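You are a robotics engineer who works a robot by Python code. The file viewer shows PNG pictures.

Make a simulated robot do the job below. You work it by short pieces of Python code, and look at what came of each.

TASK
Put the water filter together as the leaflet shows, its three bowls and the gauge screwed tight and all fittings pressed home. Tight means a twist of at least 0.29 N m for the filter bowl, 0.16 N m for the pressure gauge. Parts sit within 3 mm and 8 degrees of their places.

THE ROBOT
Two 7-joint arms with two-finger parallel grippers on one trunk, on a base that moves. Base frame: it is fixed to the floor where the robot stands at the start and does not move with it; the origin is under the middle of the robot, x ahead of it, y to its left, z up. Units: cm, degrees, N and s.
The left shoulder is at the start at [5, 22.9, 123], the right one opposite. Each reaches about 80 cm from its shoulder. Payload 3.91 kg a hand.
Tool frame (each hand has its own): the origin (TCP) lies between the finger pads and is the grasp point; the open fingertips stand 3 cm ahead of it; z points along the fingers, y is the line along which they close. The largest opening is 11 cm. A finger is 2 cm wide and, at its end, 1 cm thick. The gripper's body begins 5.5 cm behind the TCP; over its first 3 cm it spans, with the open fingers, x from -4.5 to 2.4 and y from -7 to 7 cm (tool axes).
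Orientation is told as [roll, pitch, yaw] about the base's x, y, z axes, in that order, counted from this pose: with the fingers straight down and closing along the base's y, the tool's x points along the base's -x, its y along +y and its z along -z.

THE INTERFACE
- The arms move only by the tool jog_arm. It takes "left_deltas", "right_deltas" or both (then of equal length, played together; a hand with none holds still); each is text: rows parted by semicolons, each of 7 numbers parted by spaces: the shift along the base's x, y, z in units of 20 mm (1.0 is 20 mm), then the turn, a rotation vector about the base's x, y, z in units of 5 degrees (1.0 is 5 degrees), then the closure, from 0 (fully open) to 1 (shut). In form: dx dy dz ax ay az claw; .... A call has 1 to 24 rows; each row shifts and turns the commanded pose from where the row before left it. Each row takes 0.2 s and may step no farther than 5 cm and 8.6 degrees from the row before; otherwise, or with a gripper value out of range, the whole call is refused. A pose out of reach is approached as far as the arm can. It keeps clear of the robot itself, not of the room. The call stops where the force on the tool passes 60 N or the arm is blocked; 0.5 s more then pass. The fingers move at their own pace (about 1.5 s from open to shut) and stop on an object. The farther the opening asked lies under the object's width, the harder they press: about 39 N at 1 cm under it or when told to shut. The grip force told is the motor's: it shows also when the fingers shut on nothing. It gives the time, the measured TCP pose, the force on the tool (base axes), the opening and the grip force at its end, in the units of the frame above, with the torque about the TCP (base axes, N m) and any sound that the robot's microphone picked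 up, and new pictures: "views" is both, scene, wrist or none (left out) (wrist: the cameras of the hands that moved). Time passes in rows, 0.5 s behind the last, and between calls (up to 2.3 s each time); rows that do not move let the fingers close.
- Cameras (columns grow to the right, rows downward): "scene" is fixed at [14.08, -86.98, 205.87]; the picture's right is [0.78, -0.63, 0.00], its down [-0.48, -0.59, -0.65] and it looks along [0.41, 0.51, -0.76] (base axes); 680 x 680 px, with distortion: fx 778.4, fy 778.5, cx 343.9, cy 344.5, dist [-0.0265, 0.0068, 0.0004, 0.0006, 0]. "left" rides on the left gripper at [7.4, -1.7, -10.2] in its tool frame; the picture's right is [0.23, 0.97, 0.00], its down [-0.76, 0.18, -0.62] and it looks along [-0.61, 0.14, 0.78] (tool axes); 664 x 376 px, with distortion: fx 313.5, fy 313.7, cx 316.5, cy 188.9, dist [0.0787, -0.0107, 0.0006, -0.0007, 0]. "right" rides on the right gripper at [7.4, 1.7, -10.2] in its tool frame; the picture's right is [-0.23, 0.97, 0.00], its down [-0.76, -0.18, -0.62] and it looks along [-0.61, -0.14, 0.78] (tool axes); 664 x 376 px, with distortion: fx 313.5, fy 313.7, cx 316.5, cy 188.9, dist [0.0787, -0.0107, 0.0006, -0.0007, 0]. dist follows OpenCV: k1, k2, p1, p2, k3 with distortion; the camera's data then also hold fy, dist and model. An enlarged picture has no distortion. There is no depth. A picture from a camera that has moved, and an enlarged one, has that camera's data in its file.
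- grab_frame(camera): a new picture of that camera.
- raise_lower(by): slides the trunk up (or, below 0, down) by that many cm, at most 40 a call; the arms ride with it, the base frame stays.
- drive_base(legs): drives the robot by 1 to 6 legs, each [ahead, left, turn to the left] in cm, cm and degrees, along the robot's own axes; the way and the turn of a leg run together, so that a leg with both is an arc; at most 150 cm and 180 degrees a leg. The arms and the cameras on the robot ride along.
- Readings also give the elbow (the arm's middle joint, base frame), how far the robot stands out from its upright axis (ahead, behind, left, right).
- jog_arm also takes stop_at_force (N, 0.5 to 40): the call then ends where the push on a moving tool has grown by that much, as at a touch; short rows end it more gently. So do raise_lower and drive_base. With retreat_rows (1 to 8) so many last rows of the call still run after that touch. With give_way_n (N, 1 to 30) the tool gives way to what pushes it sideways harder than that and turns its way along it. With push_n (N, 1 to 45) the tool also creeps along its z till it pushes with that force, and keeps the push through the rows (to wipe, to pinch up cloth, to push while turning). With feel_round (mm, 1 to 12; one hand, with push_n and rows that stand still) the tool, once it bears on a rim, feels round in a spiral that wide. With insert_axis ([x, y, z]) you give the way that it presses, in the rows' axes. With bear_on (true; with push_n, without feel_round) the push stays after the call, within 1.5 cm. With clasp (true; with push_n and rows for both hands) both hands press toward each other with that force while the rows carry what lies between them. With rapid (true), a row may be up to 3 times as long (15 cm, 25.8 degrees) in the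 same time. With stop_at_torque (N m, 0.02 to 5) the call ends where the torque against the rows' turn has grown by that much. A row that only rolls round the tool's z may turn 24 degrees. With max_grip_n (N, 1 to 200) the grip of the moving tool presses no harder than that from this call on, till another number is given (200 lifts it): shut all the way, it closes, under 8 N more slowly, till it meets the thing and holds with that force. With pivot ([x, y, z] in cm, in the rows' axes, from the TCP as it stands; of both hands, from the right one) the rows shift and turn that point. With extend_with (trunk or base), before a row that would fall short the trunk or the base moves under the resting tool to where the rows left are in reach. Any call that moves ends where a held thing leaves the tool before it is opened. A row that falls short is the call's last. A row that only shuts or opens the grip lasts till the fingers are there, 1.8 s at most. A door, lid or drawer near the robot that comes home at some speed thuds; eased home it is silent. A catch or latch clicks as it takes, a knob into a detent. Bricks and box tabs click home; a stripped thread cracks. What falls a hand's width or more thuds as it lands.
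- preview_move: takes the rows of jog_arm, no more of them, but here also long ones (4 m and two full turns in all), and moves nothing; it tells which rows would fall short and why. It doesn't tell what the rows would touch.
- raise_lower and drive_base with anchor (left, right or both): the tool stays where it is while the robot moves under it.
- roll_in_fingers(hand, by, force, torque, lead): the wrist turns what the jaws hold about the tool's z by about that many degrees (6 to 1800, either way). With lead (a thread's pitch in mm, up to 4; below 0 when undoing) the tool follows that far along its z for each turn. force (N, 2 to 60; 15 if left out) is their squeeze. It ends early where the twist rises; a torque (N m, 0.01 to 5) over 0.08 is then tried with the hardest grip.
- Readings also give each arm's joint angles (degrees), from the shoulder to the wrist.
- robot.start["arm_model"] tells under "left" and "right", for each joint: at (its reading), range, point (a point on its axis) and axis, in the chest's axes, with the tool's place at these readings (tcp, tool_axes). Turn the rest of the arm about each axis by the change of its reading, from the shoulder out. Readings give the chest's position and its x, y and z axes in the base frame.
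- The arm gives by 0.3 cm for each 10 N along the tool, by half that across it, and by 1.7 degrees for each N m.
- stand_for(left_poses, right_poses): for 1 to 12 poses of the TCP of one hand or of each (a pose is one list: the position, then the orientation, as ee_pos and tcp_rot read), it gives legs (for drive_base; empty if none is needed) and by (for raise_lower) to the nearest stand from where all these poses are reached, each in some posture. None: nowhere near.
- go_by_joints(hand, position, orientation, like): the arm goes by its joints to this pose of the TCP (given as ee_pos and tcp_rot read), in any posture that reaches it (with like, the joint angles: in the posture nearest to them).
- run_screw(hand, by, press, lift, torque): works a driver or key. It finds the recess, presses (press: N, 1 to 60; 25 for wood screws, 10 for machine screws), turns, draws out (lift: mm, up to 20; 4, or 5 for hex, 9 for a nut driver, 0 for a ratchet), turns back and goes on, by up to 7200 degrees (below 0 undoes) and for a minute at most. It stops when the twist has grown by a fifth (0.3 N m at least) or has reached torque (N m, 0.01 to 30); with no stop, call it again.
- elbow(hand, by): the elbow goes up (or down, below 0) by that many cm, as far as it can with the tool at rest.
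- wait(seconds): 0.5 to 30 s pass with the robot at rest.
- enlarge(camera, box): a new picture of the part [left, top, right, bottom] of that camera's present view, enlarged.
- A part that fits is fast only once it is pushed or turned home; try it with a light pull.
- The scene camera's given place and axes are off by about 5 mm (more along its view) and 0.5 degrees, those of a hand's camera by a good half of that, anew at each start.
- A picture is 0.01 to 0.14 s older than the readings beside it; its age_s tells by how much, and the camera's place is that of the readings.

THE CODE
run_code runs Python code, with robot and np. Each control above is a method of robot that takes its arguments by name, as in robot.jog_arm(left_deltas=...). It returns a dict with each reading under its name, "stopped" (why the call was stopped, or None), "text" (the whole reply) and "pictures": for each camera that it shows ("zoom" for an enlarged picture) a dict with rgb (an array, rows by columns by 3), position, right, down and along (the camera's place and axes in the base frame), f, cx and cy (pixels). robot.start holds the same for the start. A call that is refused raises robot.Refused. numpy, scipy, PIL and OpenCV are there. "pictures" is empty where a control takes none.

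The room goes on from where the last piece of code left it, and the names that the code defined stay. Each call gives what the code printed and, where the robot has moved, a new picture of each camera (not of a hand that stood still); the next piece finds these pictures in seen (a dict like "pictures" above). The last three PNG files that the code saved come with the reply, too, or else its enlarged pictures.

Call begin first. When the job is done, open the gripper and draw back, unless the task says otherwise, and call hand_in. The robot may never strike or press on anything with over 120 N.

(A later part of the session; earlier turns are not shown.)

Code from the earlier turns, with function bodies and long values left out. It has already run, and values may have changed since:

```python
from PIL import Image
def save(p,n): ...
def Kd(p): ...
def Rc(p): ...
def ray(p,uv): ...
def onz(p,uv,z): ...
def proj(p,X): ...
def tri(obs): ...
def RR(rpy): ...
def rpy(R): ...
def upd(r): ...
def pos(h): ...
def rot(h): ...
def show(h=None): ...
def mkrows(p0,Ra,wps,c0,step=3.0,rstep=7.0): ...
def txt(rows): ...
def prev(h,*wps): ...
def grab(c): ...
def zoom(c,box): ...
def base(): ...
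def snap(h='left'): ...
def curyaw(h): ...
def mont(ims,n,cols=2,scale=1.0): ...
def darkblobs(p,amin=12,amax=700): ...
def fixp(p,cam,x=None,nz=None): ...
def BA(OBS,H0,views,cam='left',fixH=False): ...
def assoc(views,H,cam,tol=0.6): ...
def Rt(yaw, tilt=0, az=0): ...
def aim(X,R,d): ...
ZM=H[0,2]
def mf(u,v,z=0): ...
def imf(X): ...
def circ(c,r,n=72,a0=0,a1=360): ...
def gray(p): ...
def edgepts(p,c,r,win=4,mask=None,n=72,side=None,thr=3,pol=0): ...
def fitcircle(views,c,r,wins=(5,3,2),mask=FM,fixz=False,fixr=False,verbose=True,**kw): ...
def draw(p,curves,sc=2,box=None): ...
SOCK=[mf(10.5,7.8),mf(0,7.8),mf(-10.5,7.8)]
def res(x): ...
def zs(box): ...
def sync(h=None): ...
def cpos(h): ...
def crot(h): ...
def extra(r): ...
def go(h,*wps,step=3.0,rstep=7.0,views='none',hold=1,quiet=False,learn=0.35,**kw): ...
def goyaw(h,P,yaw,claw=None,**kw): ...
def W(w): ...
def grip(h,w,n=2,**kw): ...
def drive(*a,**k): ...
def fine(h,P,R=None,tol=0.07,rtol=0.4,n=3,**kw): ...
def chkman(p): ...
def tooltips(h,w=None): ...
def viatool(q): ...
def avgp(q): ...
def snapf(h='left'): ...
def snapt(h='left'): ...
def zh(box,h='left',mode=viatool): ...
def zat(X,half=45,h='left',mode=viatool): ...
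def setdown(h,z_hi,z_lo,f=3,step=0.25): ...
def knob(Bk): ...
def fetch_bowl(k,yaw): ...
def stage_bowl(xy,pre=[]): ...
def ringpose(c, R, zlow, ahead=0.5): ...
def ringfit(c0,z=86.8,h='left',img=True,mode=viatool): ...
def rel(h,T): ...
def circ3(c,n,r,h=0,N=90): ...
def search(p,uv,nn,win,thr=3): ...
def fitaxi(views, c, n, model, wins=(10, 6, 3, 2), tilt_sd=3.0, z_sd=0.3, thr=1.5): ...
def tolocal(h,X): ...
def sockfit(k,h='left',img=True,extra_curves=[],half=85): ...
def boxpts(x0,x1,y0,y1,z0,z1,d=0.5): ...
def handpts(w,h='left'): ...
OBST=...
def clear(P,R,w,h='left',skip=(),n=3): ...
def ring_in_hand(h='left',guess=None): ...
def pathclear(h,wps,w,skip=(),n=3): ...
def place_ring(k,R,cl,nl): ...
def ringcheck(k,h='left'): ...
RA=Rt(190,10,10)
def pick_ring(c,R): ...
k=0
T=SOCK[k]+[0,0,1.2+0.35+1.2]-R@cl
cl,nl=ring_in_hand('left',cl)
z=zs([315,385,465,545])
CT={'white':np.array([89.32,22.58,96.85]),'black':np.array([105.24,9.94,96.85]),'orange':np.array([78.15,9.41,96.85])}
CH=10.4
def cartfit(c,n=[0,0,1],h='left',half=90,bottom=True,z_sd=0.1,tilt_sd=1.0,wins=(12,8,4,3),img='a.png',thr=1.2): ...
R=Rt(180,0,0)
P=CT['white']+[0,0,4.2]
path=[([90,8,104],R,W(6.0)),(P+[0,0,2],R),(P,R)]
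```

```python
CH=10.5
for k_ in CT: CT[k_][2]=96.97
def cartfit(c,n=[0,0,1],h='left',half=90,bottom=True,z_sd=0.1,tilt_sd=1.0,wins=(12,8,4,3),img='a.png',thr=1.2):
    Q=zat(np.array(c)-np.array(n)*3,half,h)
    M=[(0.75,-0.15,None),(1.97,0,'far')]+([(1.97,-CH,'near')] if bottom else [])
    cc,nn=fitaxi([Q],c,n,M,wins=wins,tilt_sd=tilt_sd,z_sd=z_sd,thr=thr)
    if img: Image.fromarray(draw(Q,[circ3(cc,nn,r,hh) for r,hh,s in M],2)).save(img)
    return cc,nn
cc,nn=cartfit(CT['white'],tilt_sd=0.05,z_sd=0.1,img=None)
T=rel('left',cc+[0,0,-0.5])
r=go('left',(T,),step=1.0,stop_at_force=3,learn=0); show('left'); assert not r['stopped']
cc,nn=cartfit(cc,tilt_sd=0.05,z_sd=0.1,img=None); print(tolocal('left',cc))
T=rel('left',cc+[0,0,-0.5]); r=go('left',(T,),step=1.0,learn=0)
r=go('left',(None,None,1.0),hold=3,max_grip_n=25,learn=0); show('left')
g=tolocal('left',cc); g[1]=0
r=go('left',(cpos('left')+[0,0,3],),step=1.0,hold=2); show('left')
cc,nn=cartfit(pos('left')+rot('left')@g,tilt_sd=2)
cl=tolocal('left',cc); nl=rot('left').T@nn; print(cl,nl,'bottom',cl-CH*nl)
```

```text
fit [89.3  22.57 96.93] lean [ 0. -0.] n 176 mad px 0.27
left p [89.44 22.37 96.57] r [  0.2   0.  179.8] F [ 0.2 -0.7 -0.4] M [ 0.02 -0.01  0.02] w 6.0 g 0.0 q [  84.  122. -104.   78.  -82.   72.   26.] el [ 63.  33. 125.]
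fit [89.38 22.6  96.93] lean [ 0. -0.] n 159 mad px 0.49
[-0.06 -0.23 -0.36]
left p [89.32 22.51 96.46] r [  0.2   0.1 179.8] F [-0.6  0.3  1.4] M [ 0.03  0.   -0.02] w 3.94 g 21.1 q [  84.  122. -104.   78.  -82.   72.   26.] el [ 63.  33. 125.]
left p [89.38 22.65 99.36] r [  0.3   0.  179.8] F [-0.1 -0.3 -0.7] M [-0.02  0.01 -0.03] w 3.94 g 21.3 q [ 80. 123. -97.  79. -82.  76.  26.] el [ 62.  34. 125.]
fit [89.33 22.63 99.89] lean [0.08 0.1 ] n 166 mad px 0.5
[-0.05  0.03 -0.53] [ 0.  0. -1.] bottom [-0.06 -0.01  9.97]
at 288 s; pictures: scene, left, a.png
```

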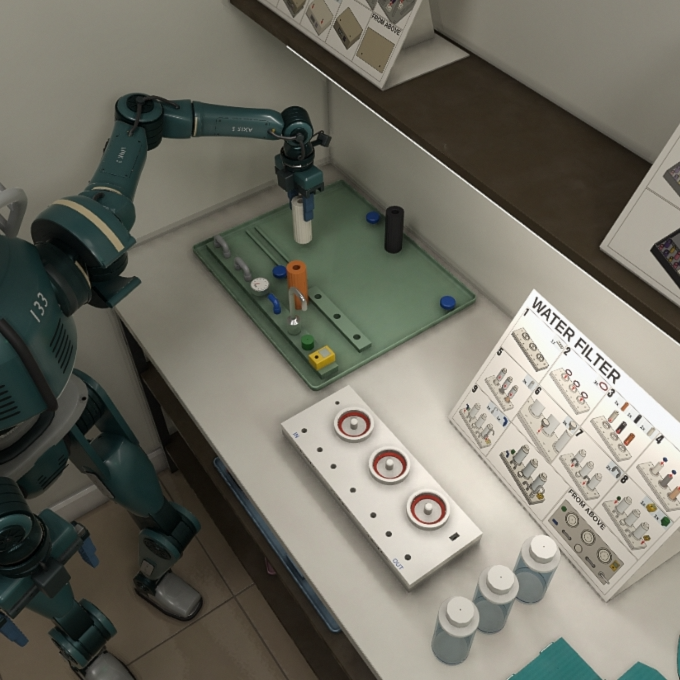

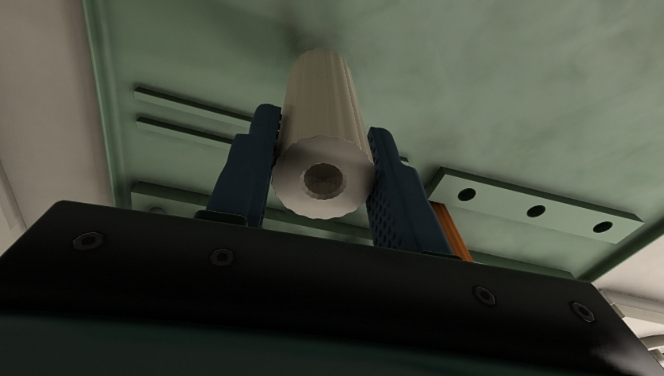

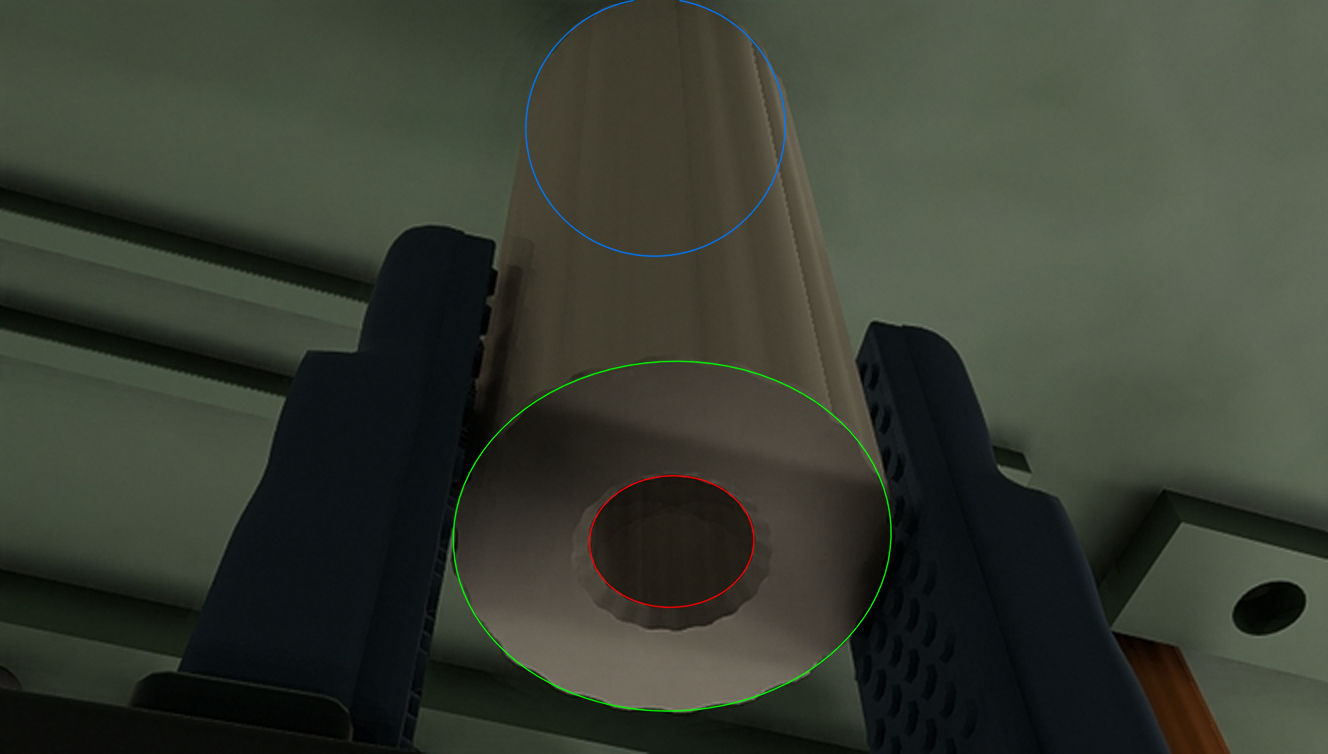

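```python
del OBST['white']
def sockfit2(k,h='left',img='a.png',extra_curves=[],half=70,z_sd=0.005):
    Q=zat(SOCK[k]+[0,0,1.0],half,h)
    cc,nn=fitaxi([Q],SOCK[k],[0,0,1],[(3.575,1.17,'near'),(3.08,1.18,'near')],wins=(7,4,3,2),tilt_sd=0.02,z_sd=z_sd)
    if img: Image.fromarray(draw(Q,[circ(cc+[0,0,1.17],3.575),circ(cc+[0,0,1.18],3.08)]+extra_curves,2)).save(img)
    print('socket off',cc-SOCK[k]); return cc
k=0; bl=cl-CH*nl
T=SOCK[k]+[0,0,2.2]-R@bl
path=[([89.5,22,104],R),([91,8,104],R),([88,-13,104],R),([76,-22,104],R),([T[0],T[1],104],R),(T,R)]
print(pathclear('left',path,4.0),prev('left',*path))
r=go('left',*path,step=2.5,hold=2); show('left')
cc=sockfit2(k,extra_curves=[circ(pos('left')+rot('left')@bl,1.97)]); print('bottom - socket',pos('left')+rot('left')@bl-cc)
```

```text
[(5.5, 'wrist', 'shelf', (83, -17, 104)), (10.2, 'finger', 'orange', (90, 14, 104)), (11.8, 'body', 'spout', (83, -17, 104))] every row is in reach
left p [ 65.7  -24.25 101.85] r [  0.3   0.  179.8] F [-0.1  1.1  0. ] M [0.01 0.02 0.01] w 3.94 g 21.6 q [ 74.  64. -75.  99. -97.  92. 105.] el [ 72.   5. 120.]
fit [ 65.63 -24.4   89.66] lean [-0.  0.] n 82 mad px 0.37
socket off [ 0.01 -0.17  0.  ]
bottom - socket [0.   0.11 2.22]
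at 294 s; pictures: scene, left, a.png
```

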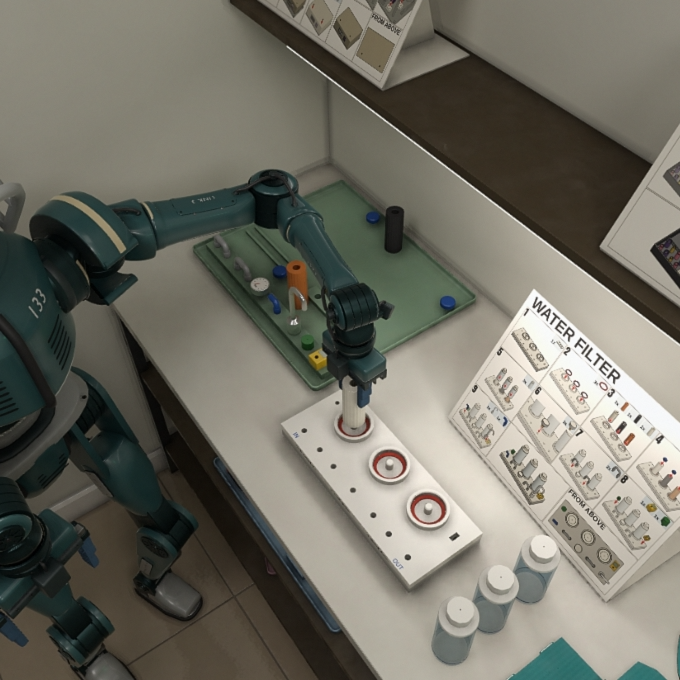

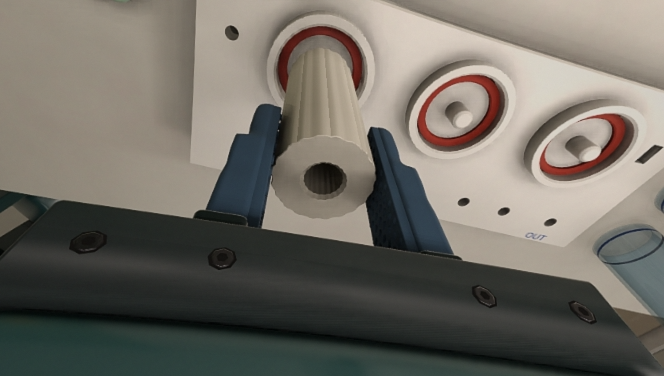

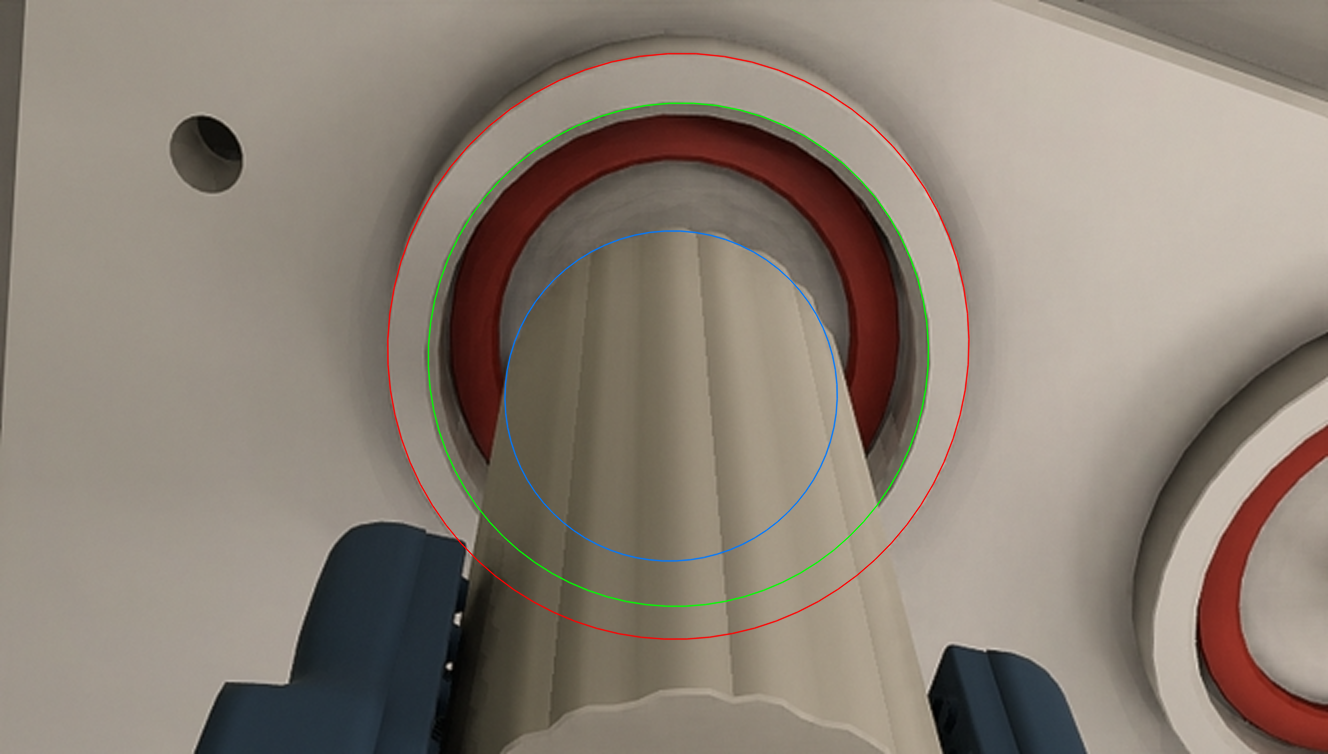

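```python
def align_sock(k,bl,zh_,tol=0.06,n=3):
    for i in range(n):
        cc=sockfit2(k,img=None); d=cc+[0,0,zh_]-(pos('left')+rot('left')@bl); print('need',d)
        if np.linalg.norm(d[:2])<tol and abs(d[2])<0.15: break
        assert np.linalg.norm(d[:2])<0.6
        r=go('left',(cpos('left')+d,),step=0.5,learn=0,stop_at_force=3)
        if r['stopped']: break
    return d
align_sock(k,bl,1.8)
r=go('left',(cpos('left')+[0,0,-2.2],),step=0.12,stop_at_force=5,hold=0,learn=0); show('left')
print('bottom - socket',pos('left')+rot('left')@bl-SOCK[k])
```

```text
fit [ 65.63 -24.4   89.66] lean [-0.  0.] n 81 mad px 0.38
socket off [ 0.01 -0.17  0.  ]
need [-0.   -0.11 -0.42]
fit [ 65.7  -24.3   89.66] lean [-0.  0.] n 79 mad px 0.33
socket off [ 0.08 -0.07  0.  ]
need [-0.04  0.03  0.07]
  >> stopped in row 19 (left hand): the force on the tool changed by as much as was asked; the commanded pose now lies on the row's line, as far along as the tool got
left p [ 65.61 -24.29  99.55] r [  0.2   0.  179.8] F [-1.2  1.   0.4] M [0.06 0.01 0.01] w 3.94 g 21.6 q [ 72.  64. -76.  98. -98.  89. 105.] el [ 72.   5. 119.]
bottom - socket [-0.08 -0.08 -0.08]
at 299 s; pictures: scene, left, 365_zoom.png, 367_zoom.png
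```

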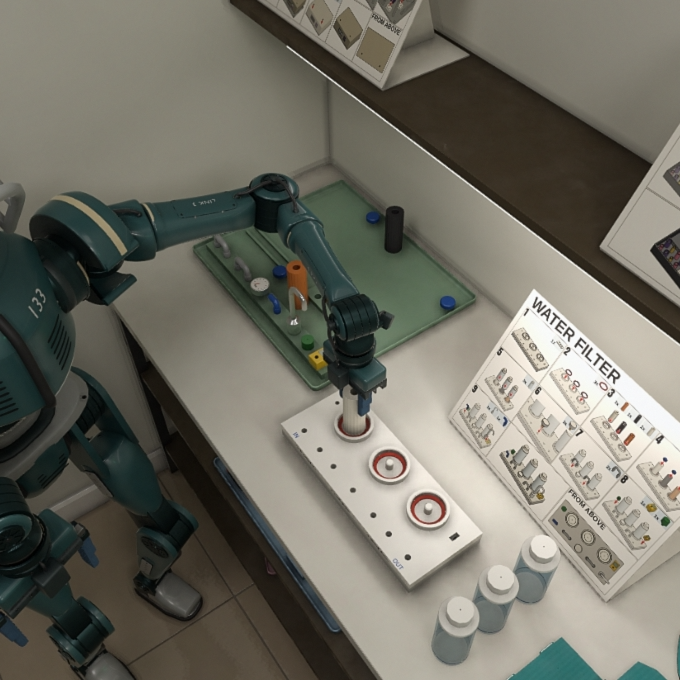

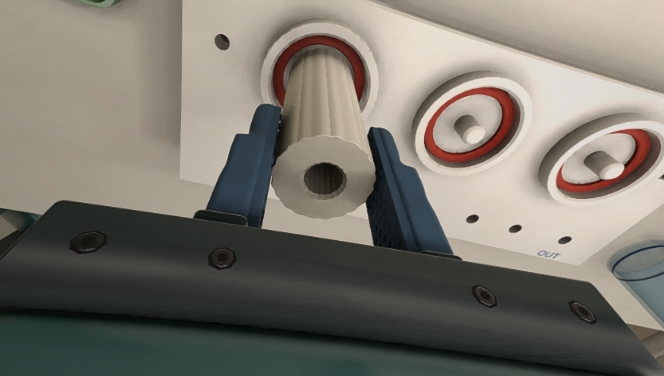

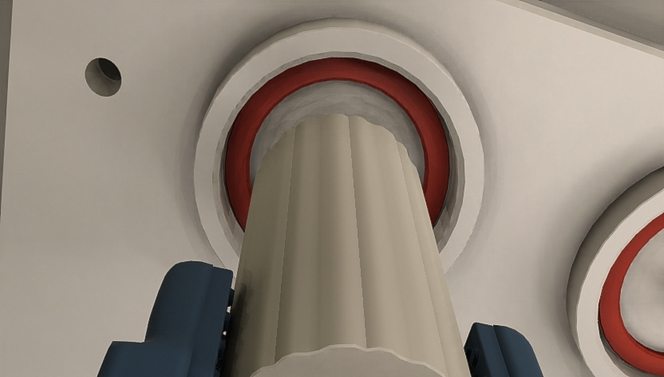

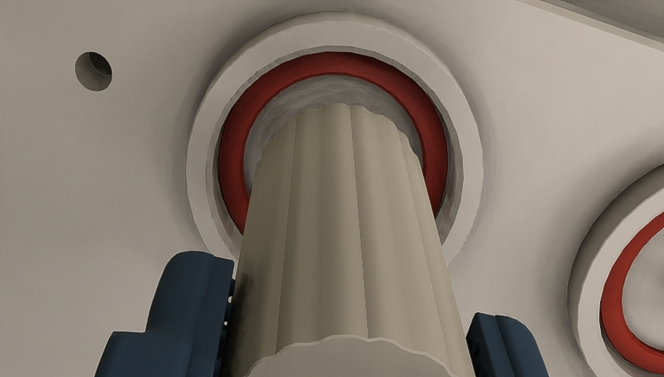

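```python
r=go('left',(cpos('left')+[0,0,-0.8],),step=0.1,stop_at_force=12,hold=0,learn=0); show('left')
print('bottom - socket',pos('left')+rot('left')@bl-SOCK[k])
grip('left',6.0,n=3)
r=go('left',(cpos('left')+[0,0,6],),step=1.5,hold=2); show('left')
cc,nn=cartfit(SOCK[0]+[0,0,CH],tilt_sd=1); print(cc-SOCK[0])
OBST['c0']=(SOCK[0][0],SOCK[0][1],2.0,ZM+CH)
r=goyaw('left',[80,-14,107],0); show('left')
RK=Rt(3,20,3); P=CT['black']+[0,0,-1.0]
path=[([93,4,104],RK),(P-RK[:,2]*7,RK)]
print(pathclear('left',path+[(P,RK)],6.0,skip=('black',)),prev('left',*path,(P,RK),(P+[0,0,3],RK)))
```

```text
>> stopped in row 7 (left hand): the force on the tool changed by as much as was asked; the commanded pose now lies on the row's line, as far along as the tool got
left p [ 65.62 -24.32  99.54] r [  0.    0.1 179.9] F [-2.2  2.4  2.9] M [0.15 0.06 0.  ] w 3.94 g 22.1 q [ 72.  64. -75.  98. -98.  89. 105.] el [ 72.   5. 119.]
bottom - socket [-0.05 -0.08 -0.09]
left p [ 65.81 -24.19 105.61] r [  0.1   0.2 179.9] F [-0.3 -0.1  0.3] M [ 0.02 -0.03  0.  ] w 6.03 g 0.0 q [ 77.  64. -72.  99. -94.  98. 105.] el [ 72.   5. 121.]
fit [ 65.75 -24.29 100.13] lean [-1.49 -0.32] n 171 mad px 0.34
[ 0.13 -0.06 10.47]
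left p [ 79.87 -14.02 106.75] r [-0.2  0.2  0.1] F [-0.9 -0.3  0.8] M [ 0.03 -0.01  0.03] w 6.03 g 0.0 q [  73.   82.  -66.   89.  -92.   96. -102.] el [ 72.  15. 123.]
[(3.7, 'wrist', 'shelf', (82, -11, 106)), (4.3, 'body', 'wall', (105, 10, 96)), (9.4, 'cam', 'tap', (91, 1, 105))] every row is in reach
at 310 s; pictures: scene, left, a.png
```

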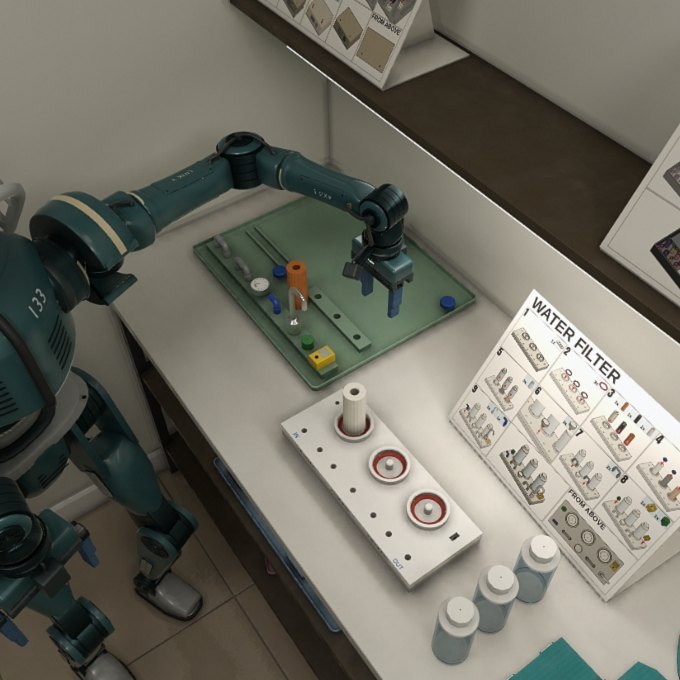

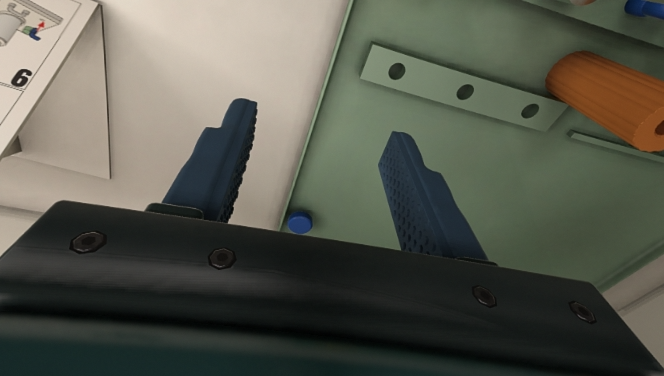

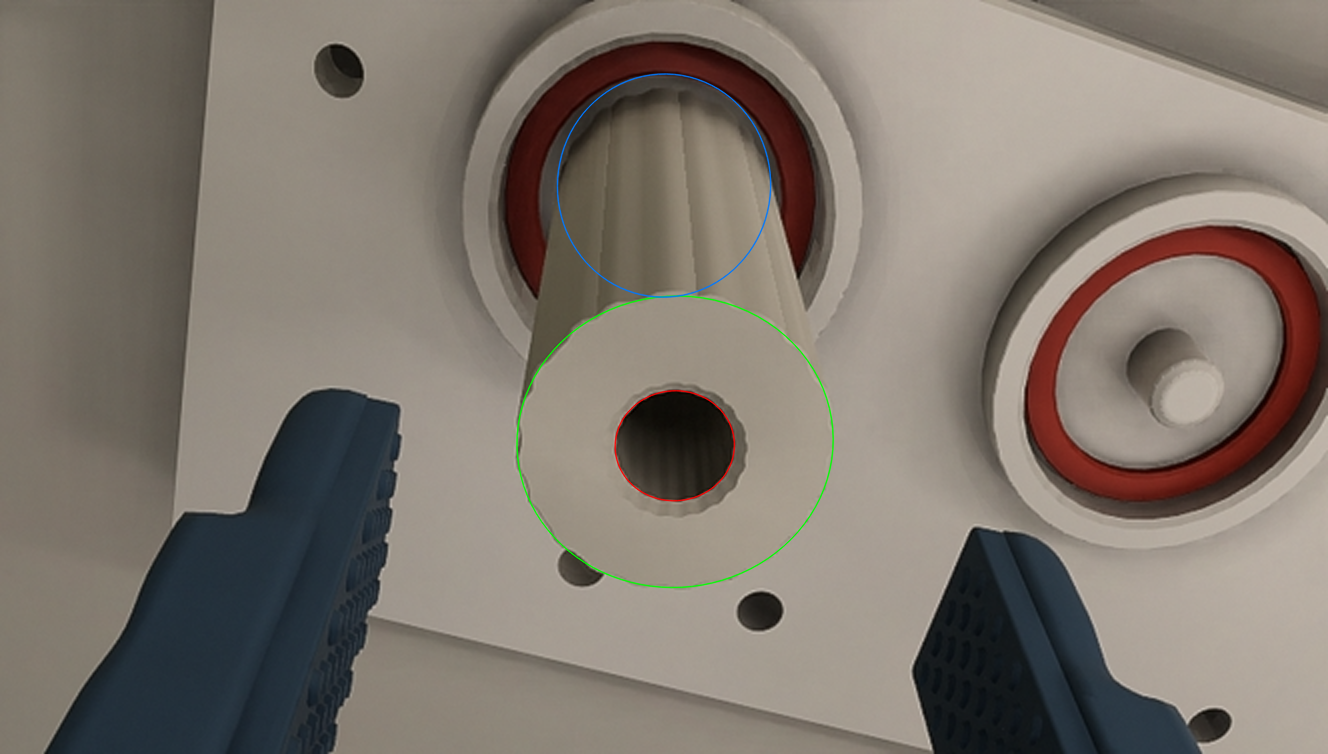

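```python
r=go('left',*path,step=2.5,hold=2); show('left')
cc,nn=cartfit(CT['black'],tilt_sd=0.03,z_sd=0.03,thr=0.6,half=100)
```

```text
left p [103.14   9.91 102.41] r [ -0.1 -20.1   3.1] F [ 0.3  0.4 -0.5] M [0.02 0.01 0.01] w 6.03 g 0.0 q [  69.   99.  -82.   58.  -93.   65. -143.] el [ 70.  23. 125.]
fit [105.14   9.79  96.81] lean [ 0. -0.] n 134 mad px 0.28
at 314 s; pictures: scene, left, a.png
```

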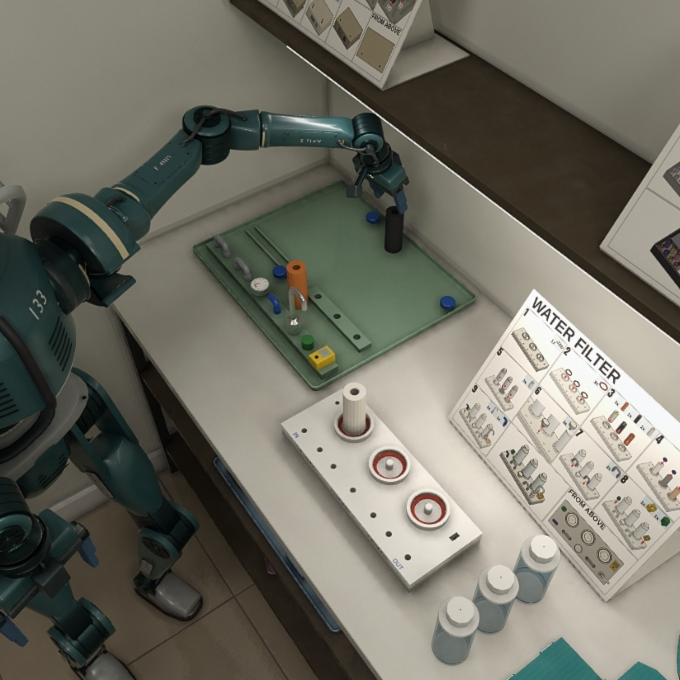

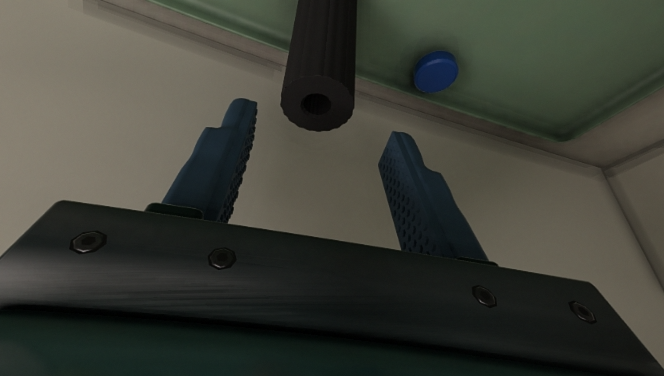

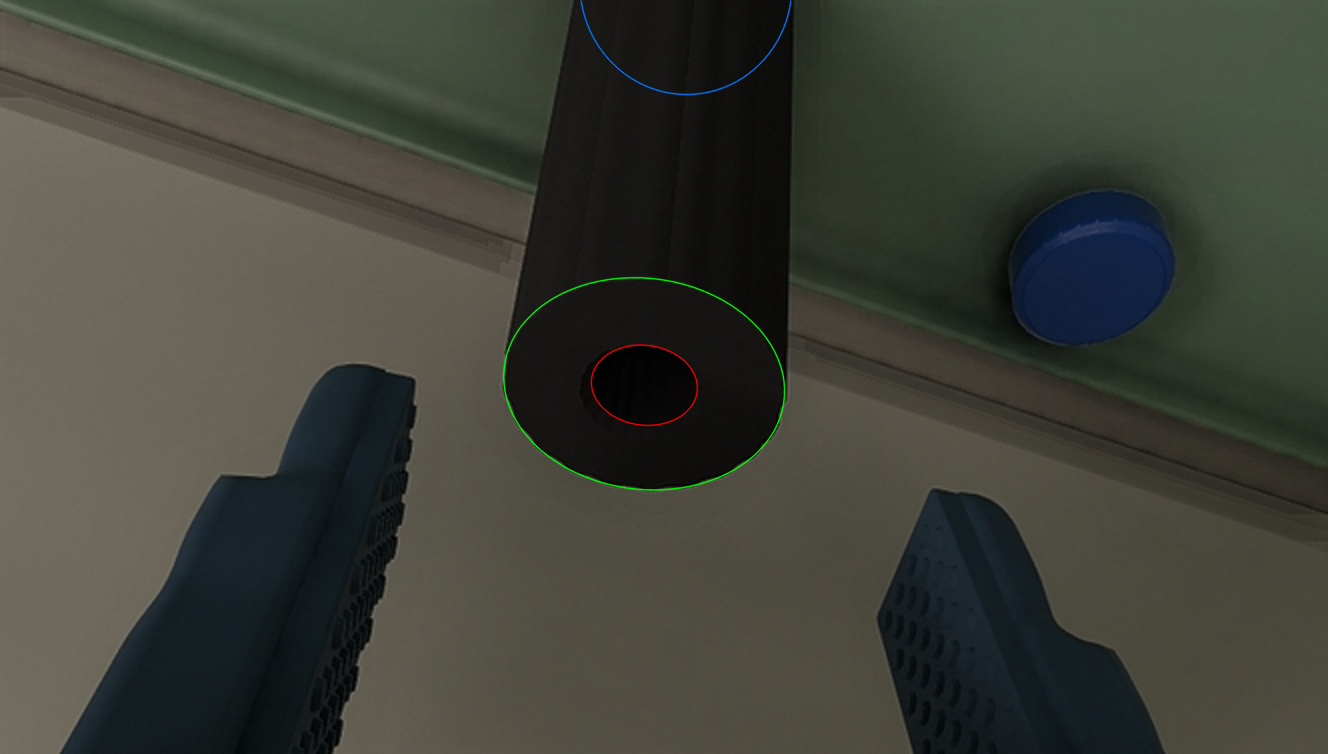

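```python
A=np.array([cc[0],cc[1],cc[2]-1.9]); T=rel('left',A-RK[:,2]*1.0)
r=go('left',(T,RK),step=1.0,stop_at_force=3,learn=0); show('left'); assert not r['stopped']
cc,nn=cartfit(cc,tilt_sd=0.03,z_sd=0.03,thr=0.6,half=100,bottom=False); print(tolocal('left',cc))
A=np.array([cc[0],cc[1],cc[2]-1.9]); T=rel('left',A-RK[:,2]*1.0); print(T-cpos('left')); assert np.linalg.norm(T-cpos('left'))<0.6
r=go('left',(T,RK),step=1.0,learn=0)
r=go('left',(None,None,1.0),hold=3,max_grip_n=25,learn=0); show('left'); zk=pos('left')[2]; offk=cc-pos('left')
r=go('left',(cpos('left')+[-0.5,0,2],),step=1.0,hold=2); show('left')
```

```text
left p [104.7    9.59  96.07] r [ -0.1 -20.1   3.1] F [0.5 0.1 0.1] M [0.05 0.03 0.01] w 6.03 g 0.1 q [  63.   91.  -90.   46.  -82.   54. -148.] el [ 71.  19. 122.]
fit [105.13   9.72  96.96] lean [0. 0.] n 136 mad px 0.52
[-0.72  0.1  -0.69]
[ 0.09  0.11 -0.07]
left p [104.77   9.69  95.95] r [ -0.1 -20.2   3.1] F [ 0.   0.5 -0.9] M [0.02 0.03 0.02] w 3.94 g 22.5 q [  63.   91.  -90.   46.  -81.   54. -148.] el [ 71.  19. 122.]
left p [104.34   9.72  97.98] r [ -0.1 -20.1   3.1] F [ 0.  -0.3 -1.4] M [-0.01  0.03 -0.04] w 3.94 g 22.7 q [  65.   94.  -87.   50.  -86.   57. -146.] el [ 71.  20. 123.]
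at 321 s; pictures: scene, left, a.png
```

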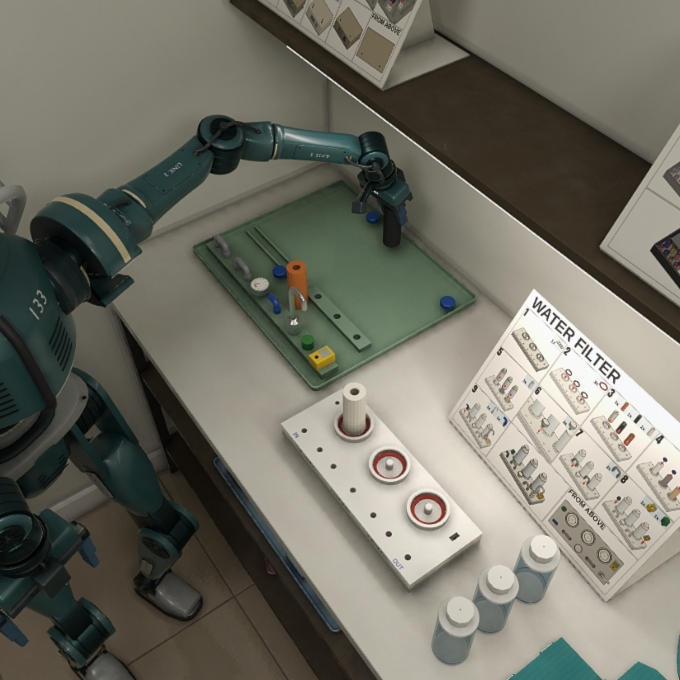

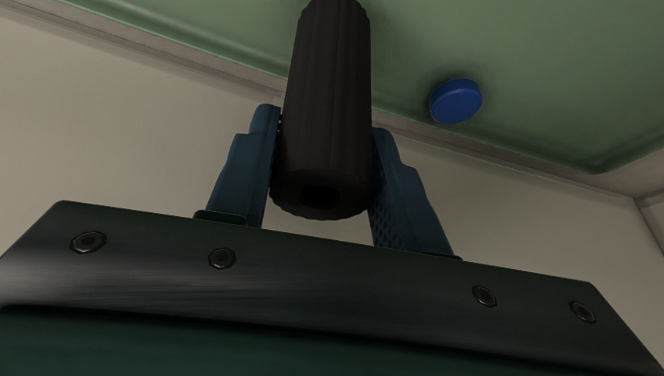

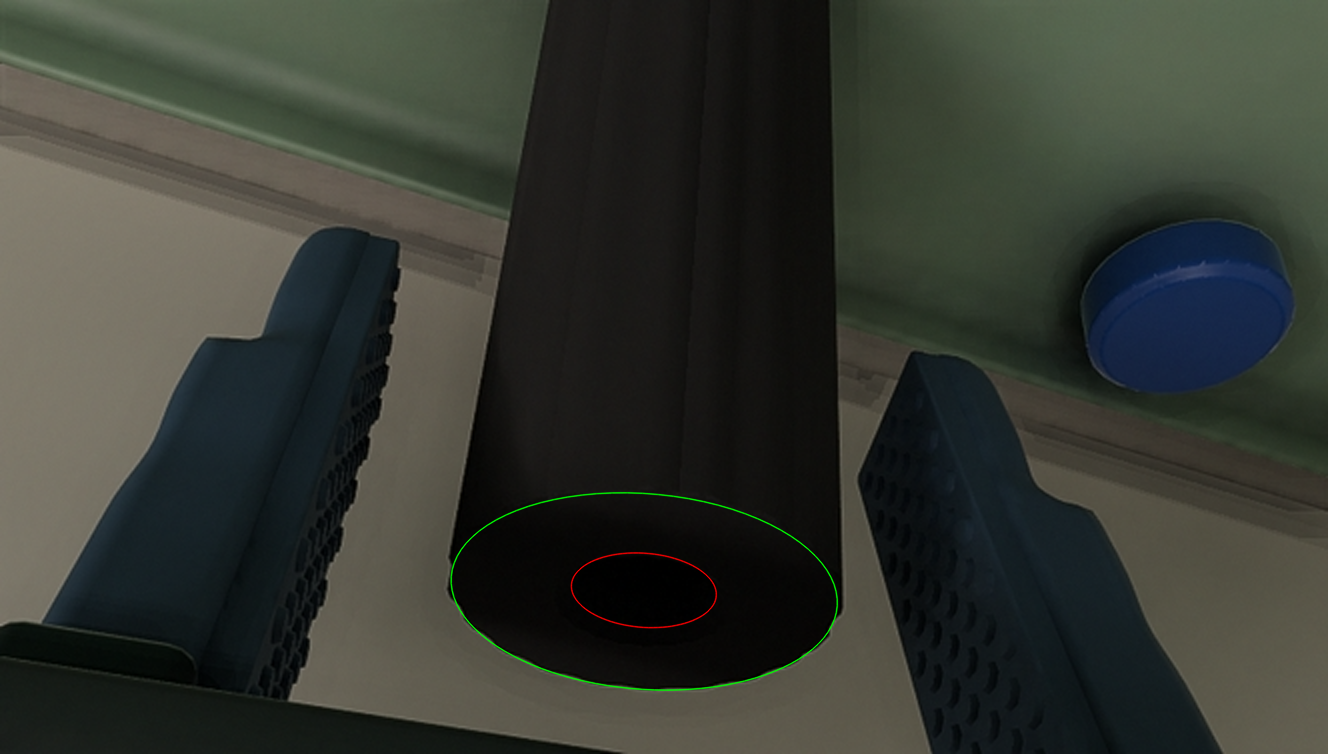

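```python
del OBST['black']
path=[([92,-2,zk+2],RK),([92,-2,zk+0.6],RK)]
print(pathclear('left',path,4.0))
r=go('left',*path,step=2.0)
r=setdown('left',zk+0.6,zk-0.6,f=3,step=0.1); show('left'); assert r['stopped']
cb=pos('left')+offk
grip('left',6.0,n=3)
r=go('left',(cpos('left')-RK[:,2]*7,),step=1.5)
r=go('left',([cb[0],cb[1],103],[0,0,10]))
R=Rt(90,0,0); r=goyaw('left',[cb[0],cb[1],101.2],90,hold=2); show('left')
cc,nn=cartfit(np.array([cb[0],cb[1],96.97]),tilt_sd=0.03,z_sd=0.05,thr=0.6)
```

```text
[(5.8, 'cam', 'spout', (92, -2, 97)), (6.4, 'cam', 'tap', (92, -2, 97)), (6.7, 'body', 'wall', (103, 8, 98))]
  >> stopped in row 10 (left hand): the force on the tool changed by as much as was asked; the commanded pose now lies on the row's line, as far along as the tool got
left p [92.11 -2.09 95.91] r [ -0.1 -20.2   3.1] F [-0.3  0.   0.1] M [ 0.   -0.02  0.  ] w 3.94 g 22.4 q [  60.   96.  -81.   87. -106.   62. -106.] el [ 71.  22. 124.]
left p [ 92.37  -2.05 101.24] r [ 0.3  0.  90.1] F [ 0.5  0.3 -0.6] M [0.02 0.01 0.01] w 5.96 g 0.1 q [ 60.  91. -67.  68. -87.  84. -41.] el [ 71.  19. 123.]
fit [92.2  -2.03 96.97] lean [ 0. -0.] n 170 mad px 0.27
at 333 s; pictures: scene, left, a.png
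```

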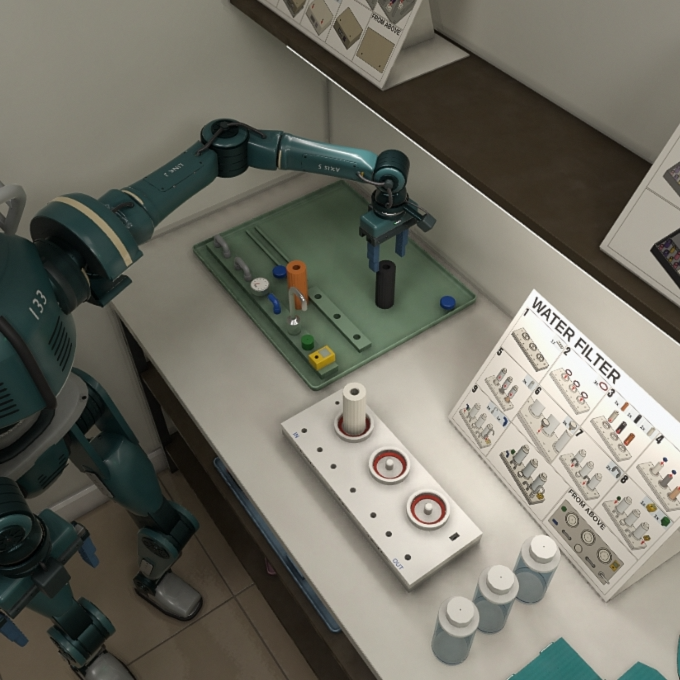

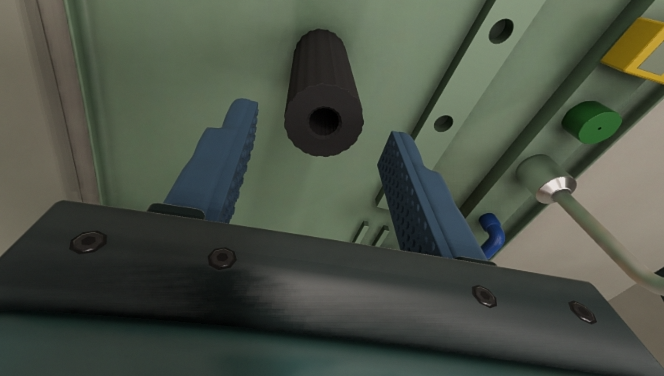

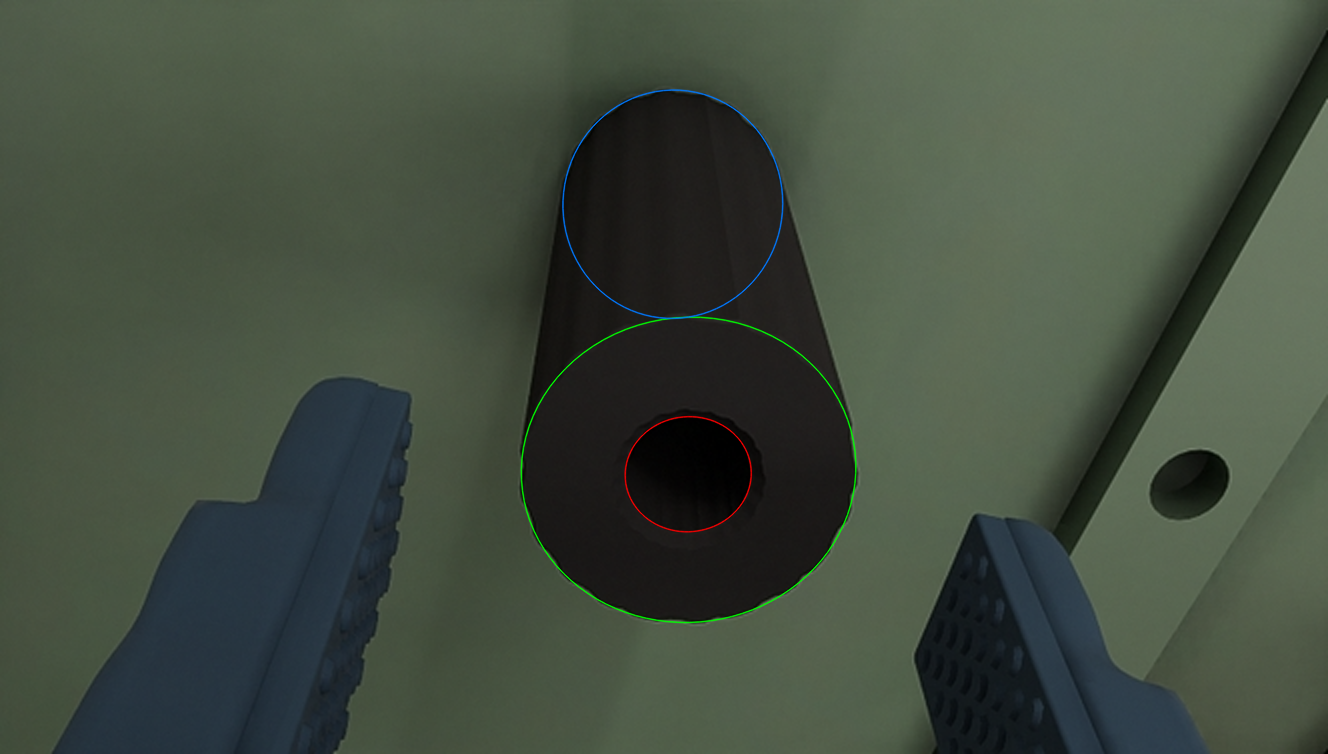

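```python
def pick_cart(cc,thr=1.2):
    T=rel('left',cc+[0,0,-0.5])
    r=go('left',(T,),step=1.0,stop_at_force=3,learn=0); assert not r['stopped']
    cc,nn=cartfit(cc,tilt_sd=0.05,z_sd=0.1,img=None,thr=thr); print(tolocal('left',cc))
    T=rel('left',cc+[0,0,-0.5]); assert np.linalg.norm(T-cpos('left'))<0.6; r=go('left',(T,),step=1.0,learn=0)
    r=go('left',(None,None,1.0),hold=3,max_grip_n=25,learn=0); show('left')
    g=np.array([0,0,-0.5])
    r=go('left',(cpos('left')+[0,0,3],),step=1.0,hold=2); show('left')
    cc,nn=cartfit(pos('left')+rot('left')@g,tilt_sd=2,img='b.png',thr=thr)
    cl=tolocal('left',cc); nl=rot('left').T@nn; bl=cl-CH*nl; print(cl,nl,'bottom',bl); return bl
bl=pick_cart(cc,0.6)
k=1; T=SOCK[k]+[0,0,2.2]-R@bl
path=[([91,-4,104],R),([86,-14,104],R),([75.5,-24,104],R),([73,-33,104],R),([T[0],T[1],104],R),(T,R)]
print(pathclear('left',path,4.0),prev('left',*path))
r=go('left',*path,step=2.5,hold=2); show('left')
align_sock(k,bl,1.8)
cc=sockfit2(k,extra_curves=[circ(pos('left')+rot('left')@bl,1.97)]); print('bottom - socket',pos('left')+rot('left')@bl-cc)
```

```text
fit [92.3  -2.17 96.89] lean [-0.01 -0.  ] n 149 mad px 0.59
[ 0.09 -0.01 -0.54]
left p [92.21 -2.11 96.52] r [ 0.2  0.1 90. ] F [-0.5  0.1  0.2] M [ 0.02 -0.01  0.  ] w 3.8 g 21.7 q [ 56.  89. -71.  66. -84.  76. -42.] el [ 71.  18. 123.]
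left p [92.29 -2.09 99.54] r [ 0.2  0.1 90. ] F [ 0.2  0.6 -1.1] M [0.01 0.02 0.02] w 3.8 g 21.8 q [ 58.  91. -68.  68. -86.  81. -41.] el [ 71.  19. 123.]
fit [ 92.29  -2.07 100.02] lean [ 0.12 -0.33] n 159 mad px 0.67
[-0.02 -0.   -0.48] [ 0.01  0.   -1.  ] bottom [-0.09 -0.01 10.02]
[(4.3, 'finger', 'c0', (75, -26, 104)), (5.5, 'wrist', 'shelf', (83, -17, 104)), (11.5, 'body', 'spout', (87, -12, 104))] every row is in reach
left p [ 64.92 -34.8  101.78] r [-0.1 -0.2 90. ] F [-0.8  1.  -1.8] M [-0.03 -0.02  0.  ] w 3.8 g 22.0 q [  74.   43.  -68.   72. -105.   97.    8.] el [ 67.  -5. 118.]
fit [ 65.   -34.72  89.66] lean [-0.  0.] n 88 mad px 0.46
socket off [ 0.05 -0.01  0.  ]
need [ 0.05 -0.05 -0.3 ]
fit [ 64.87 -34.69  89.66] lean [0. 0.] n 43 mad px 0.54
socket off [-0.08  0.02 -0.  ]
need [ 0.05  0.2  -0.03]
fit [ 65.01 -34.67  89.66] lean [0. 0.] n 42 mad px 0.51
socket off [0.06 0.04 0.  ]
need [-0.07 -0.05  0.12]
fit [ 64.83 -34.72  89.66] lean [-0.  0.] n 86 mad px 0.29
socket off [-0.12 -0.01  0.  ]
bottom - socket [-0.11  0.11  1.94]
at 346 s; pictures: scene, left, b.png, a.png
```

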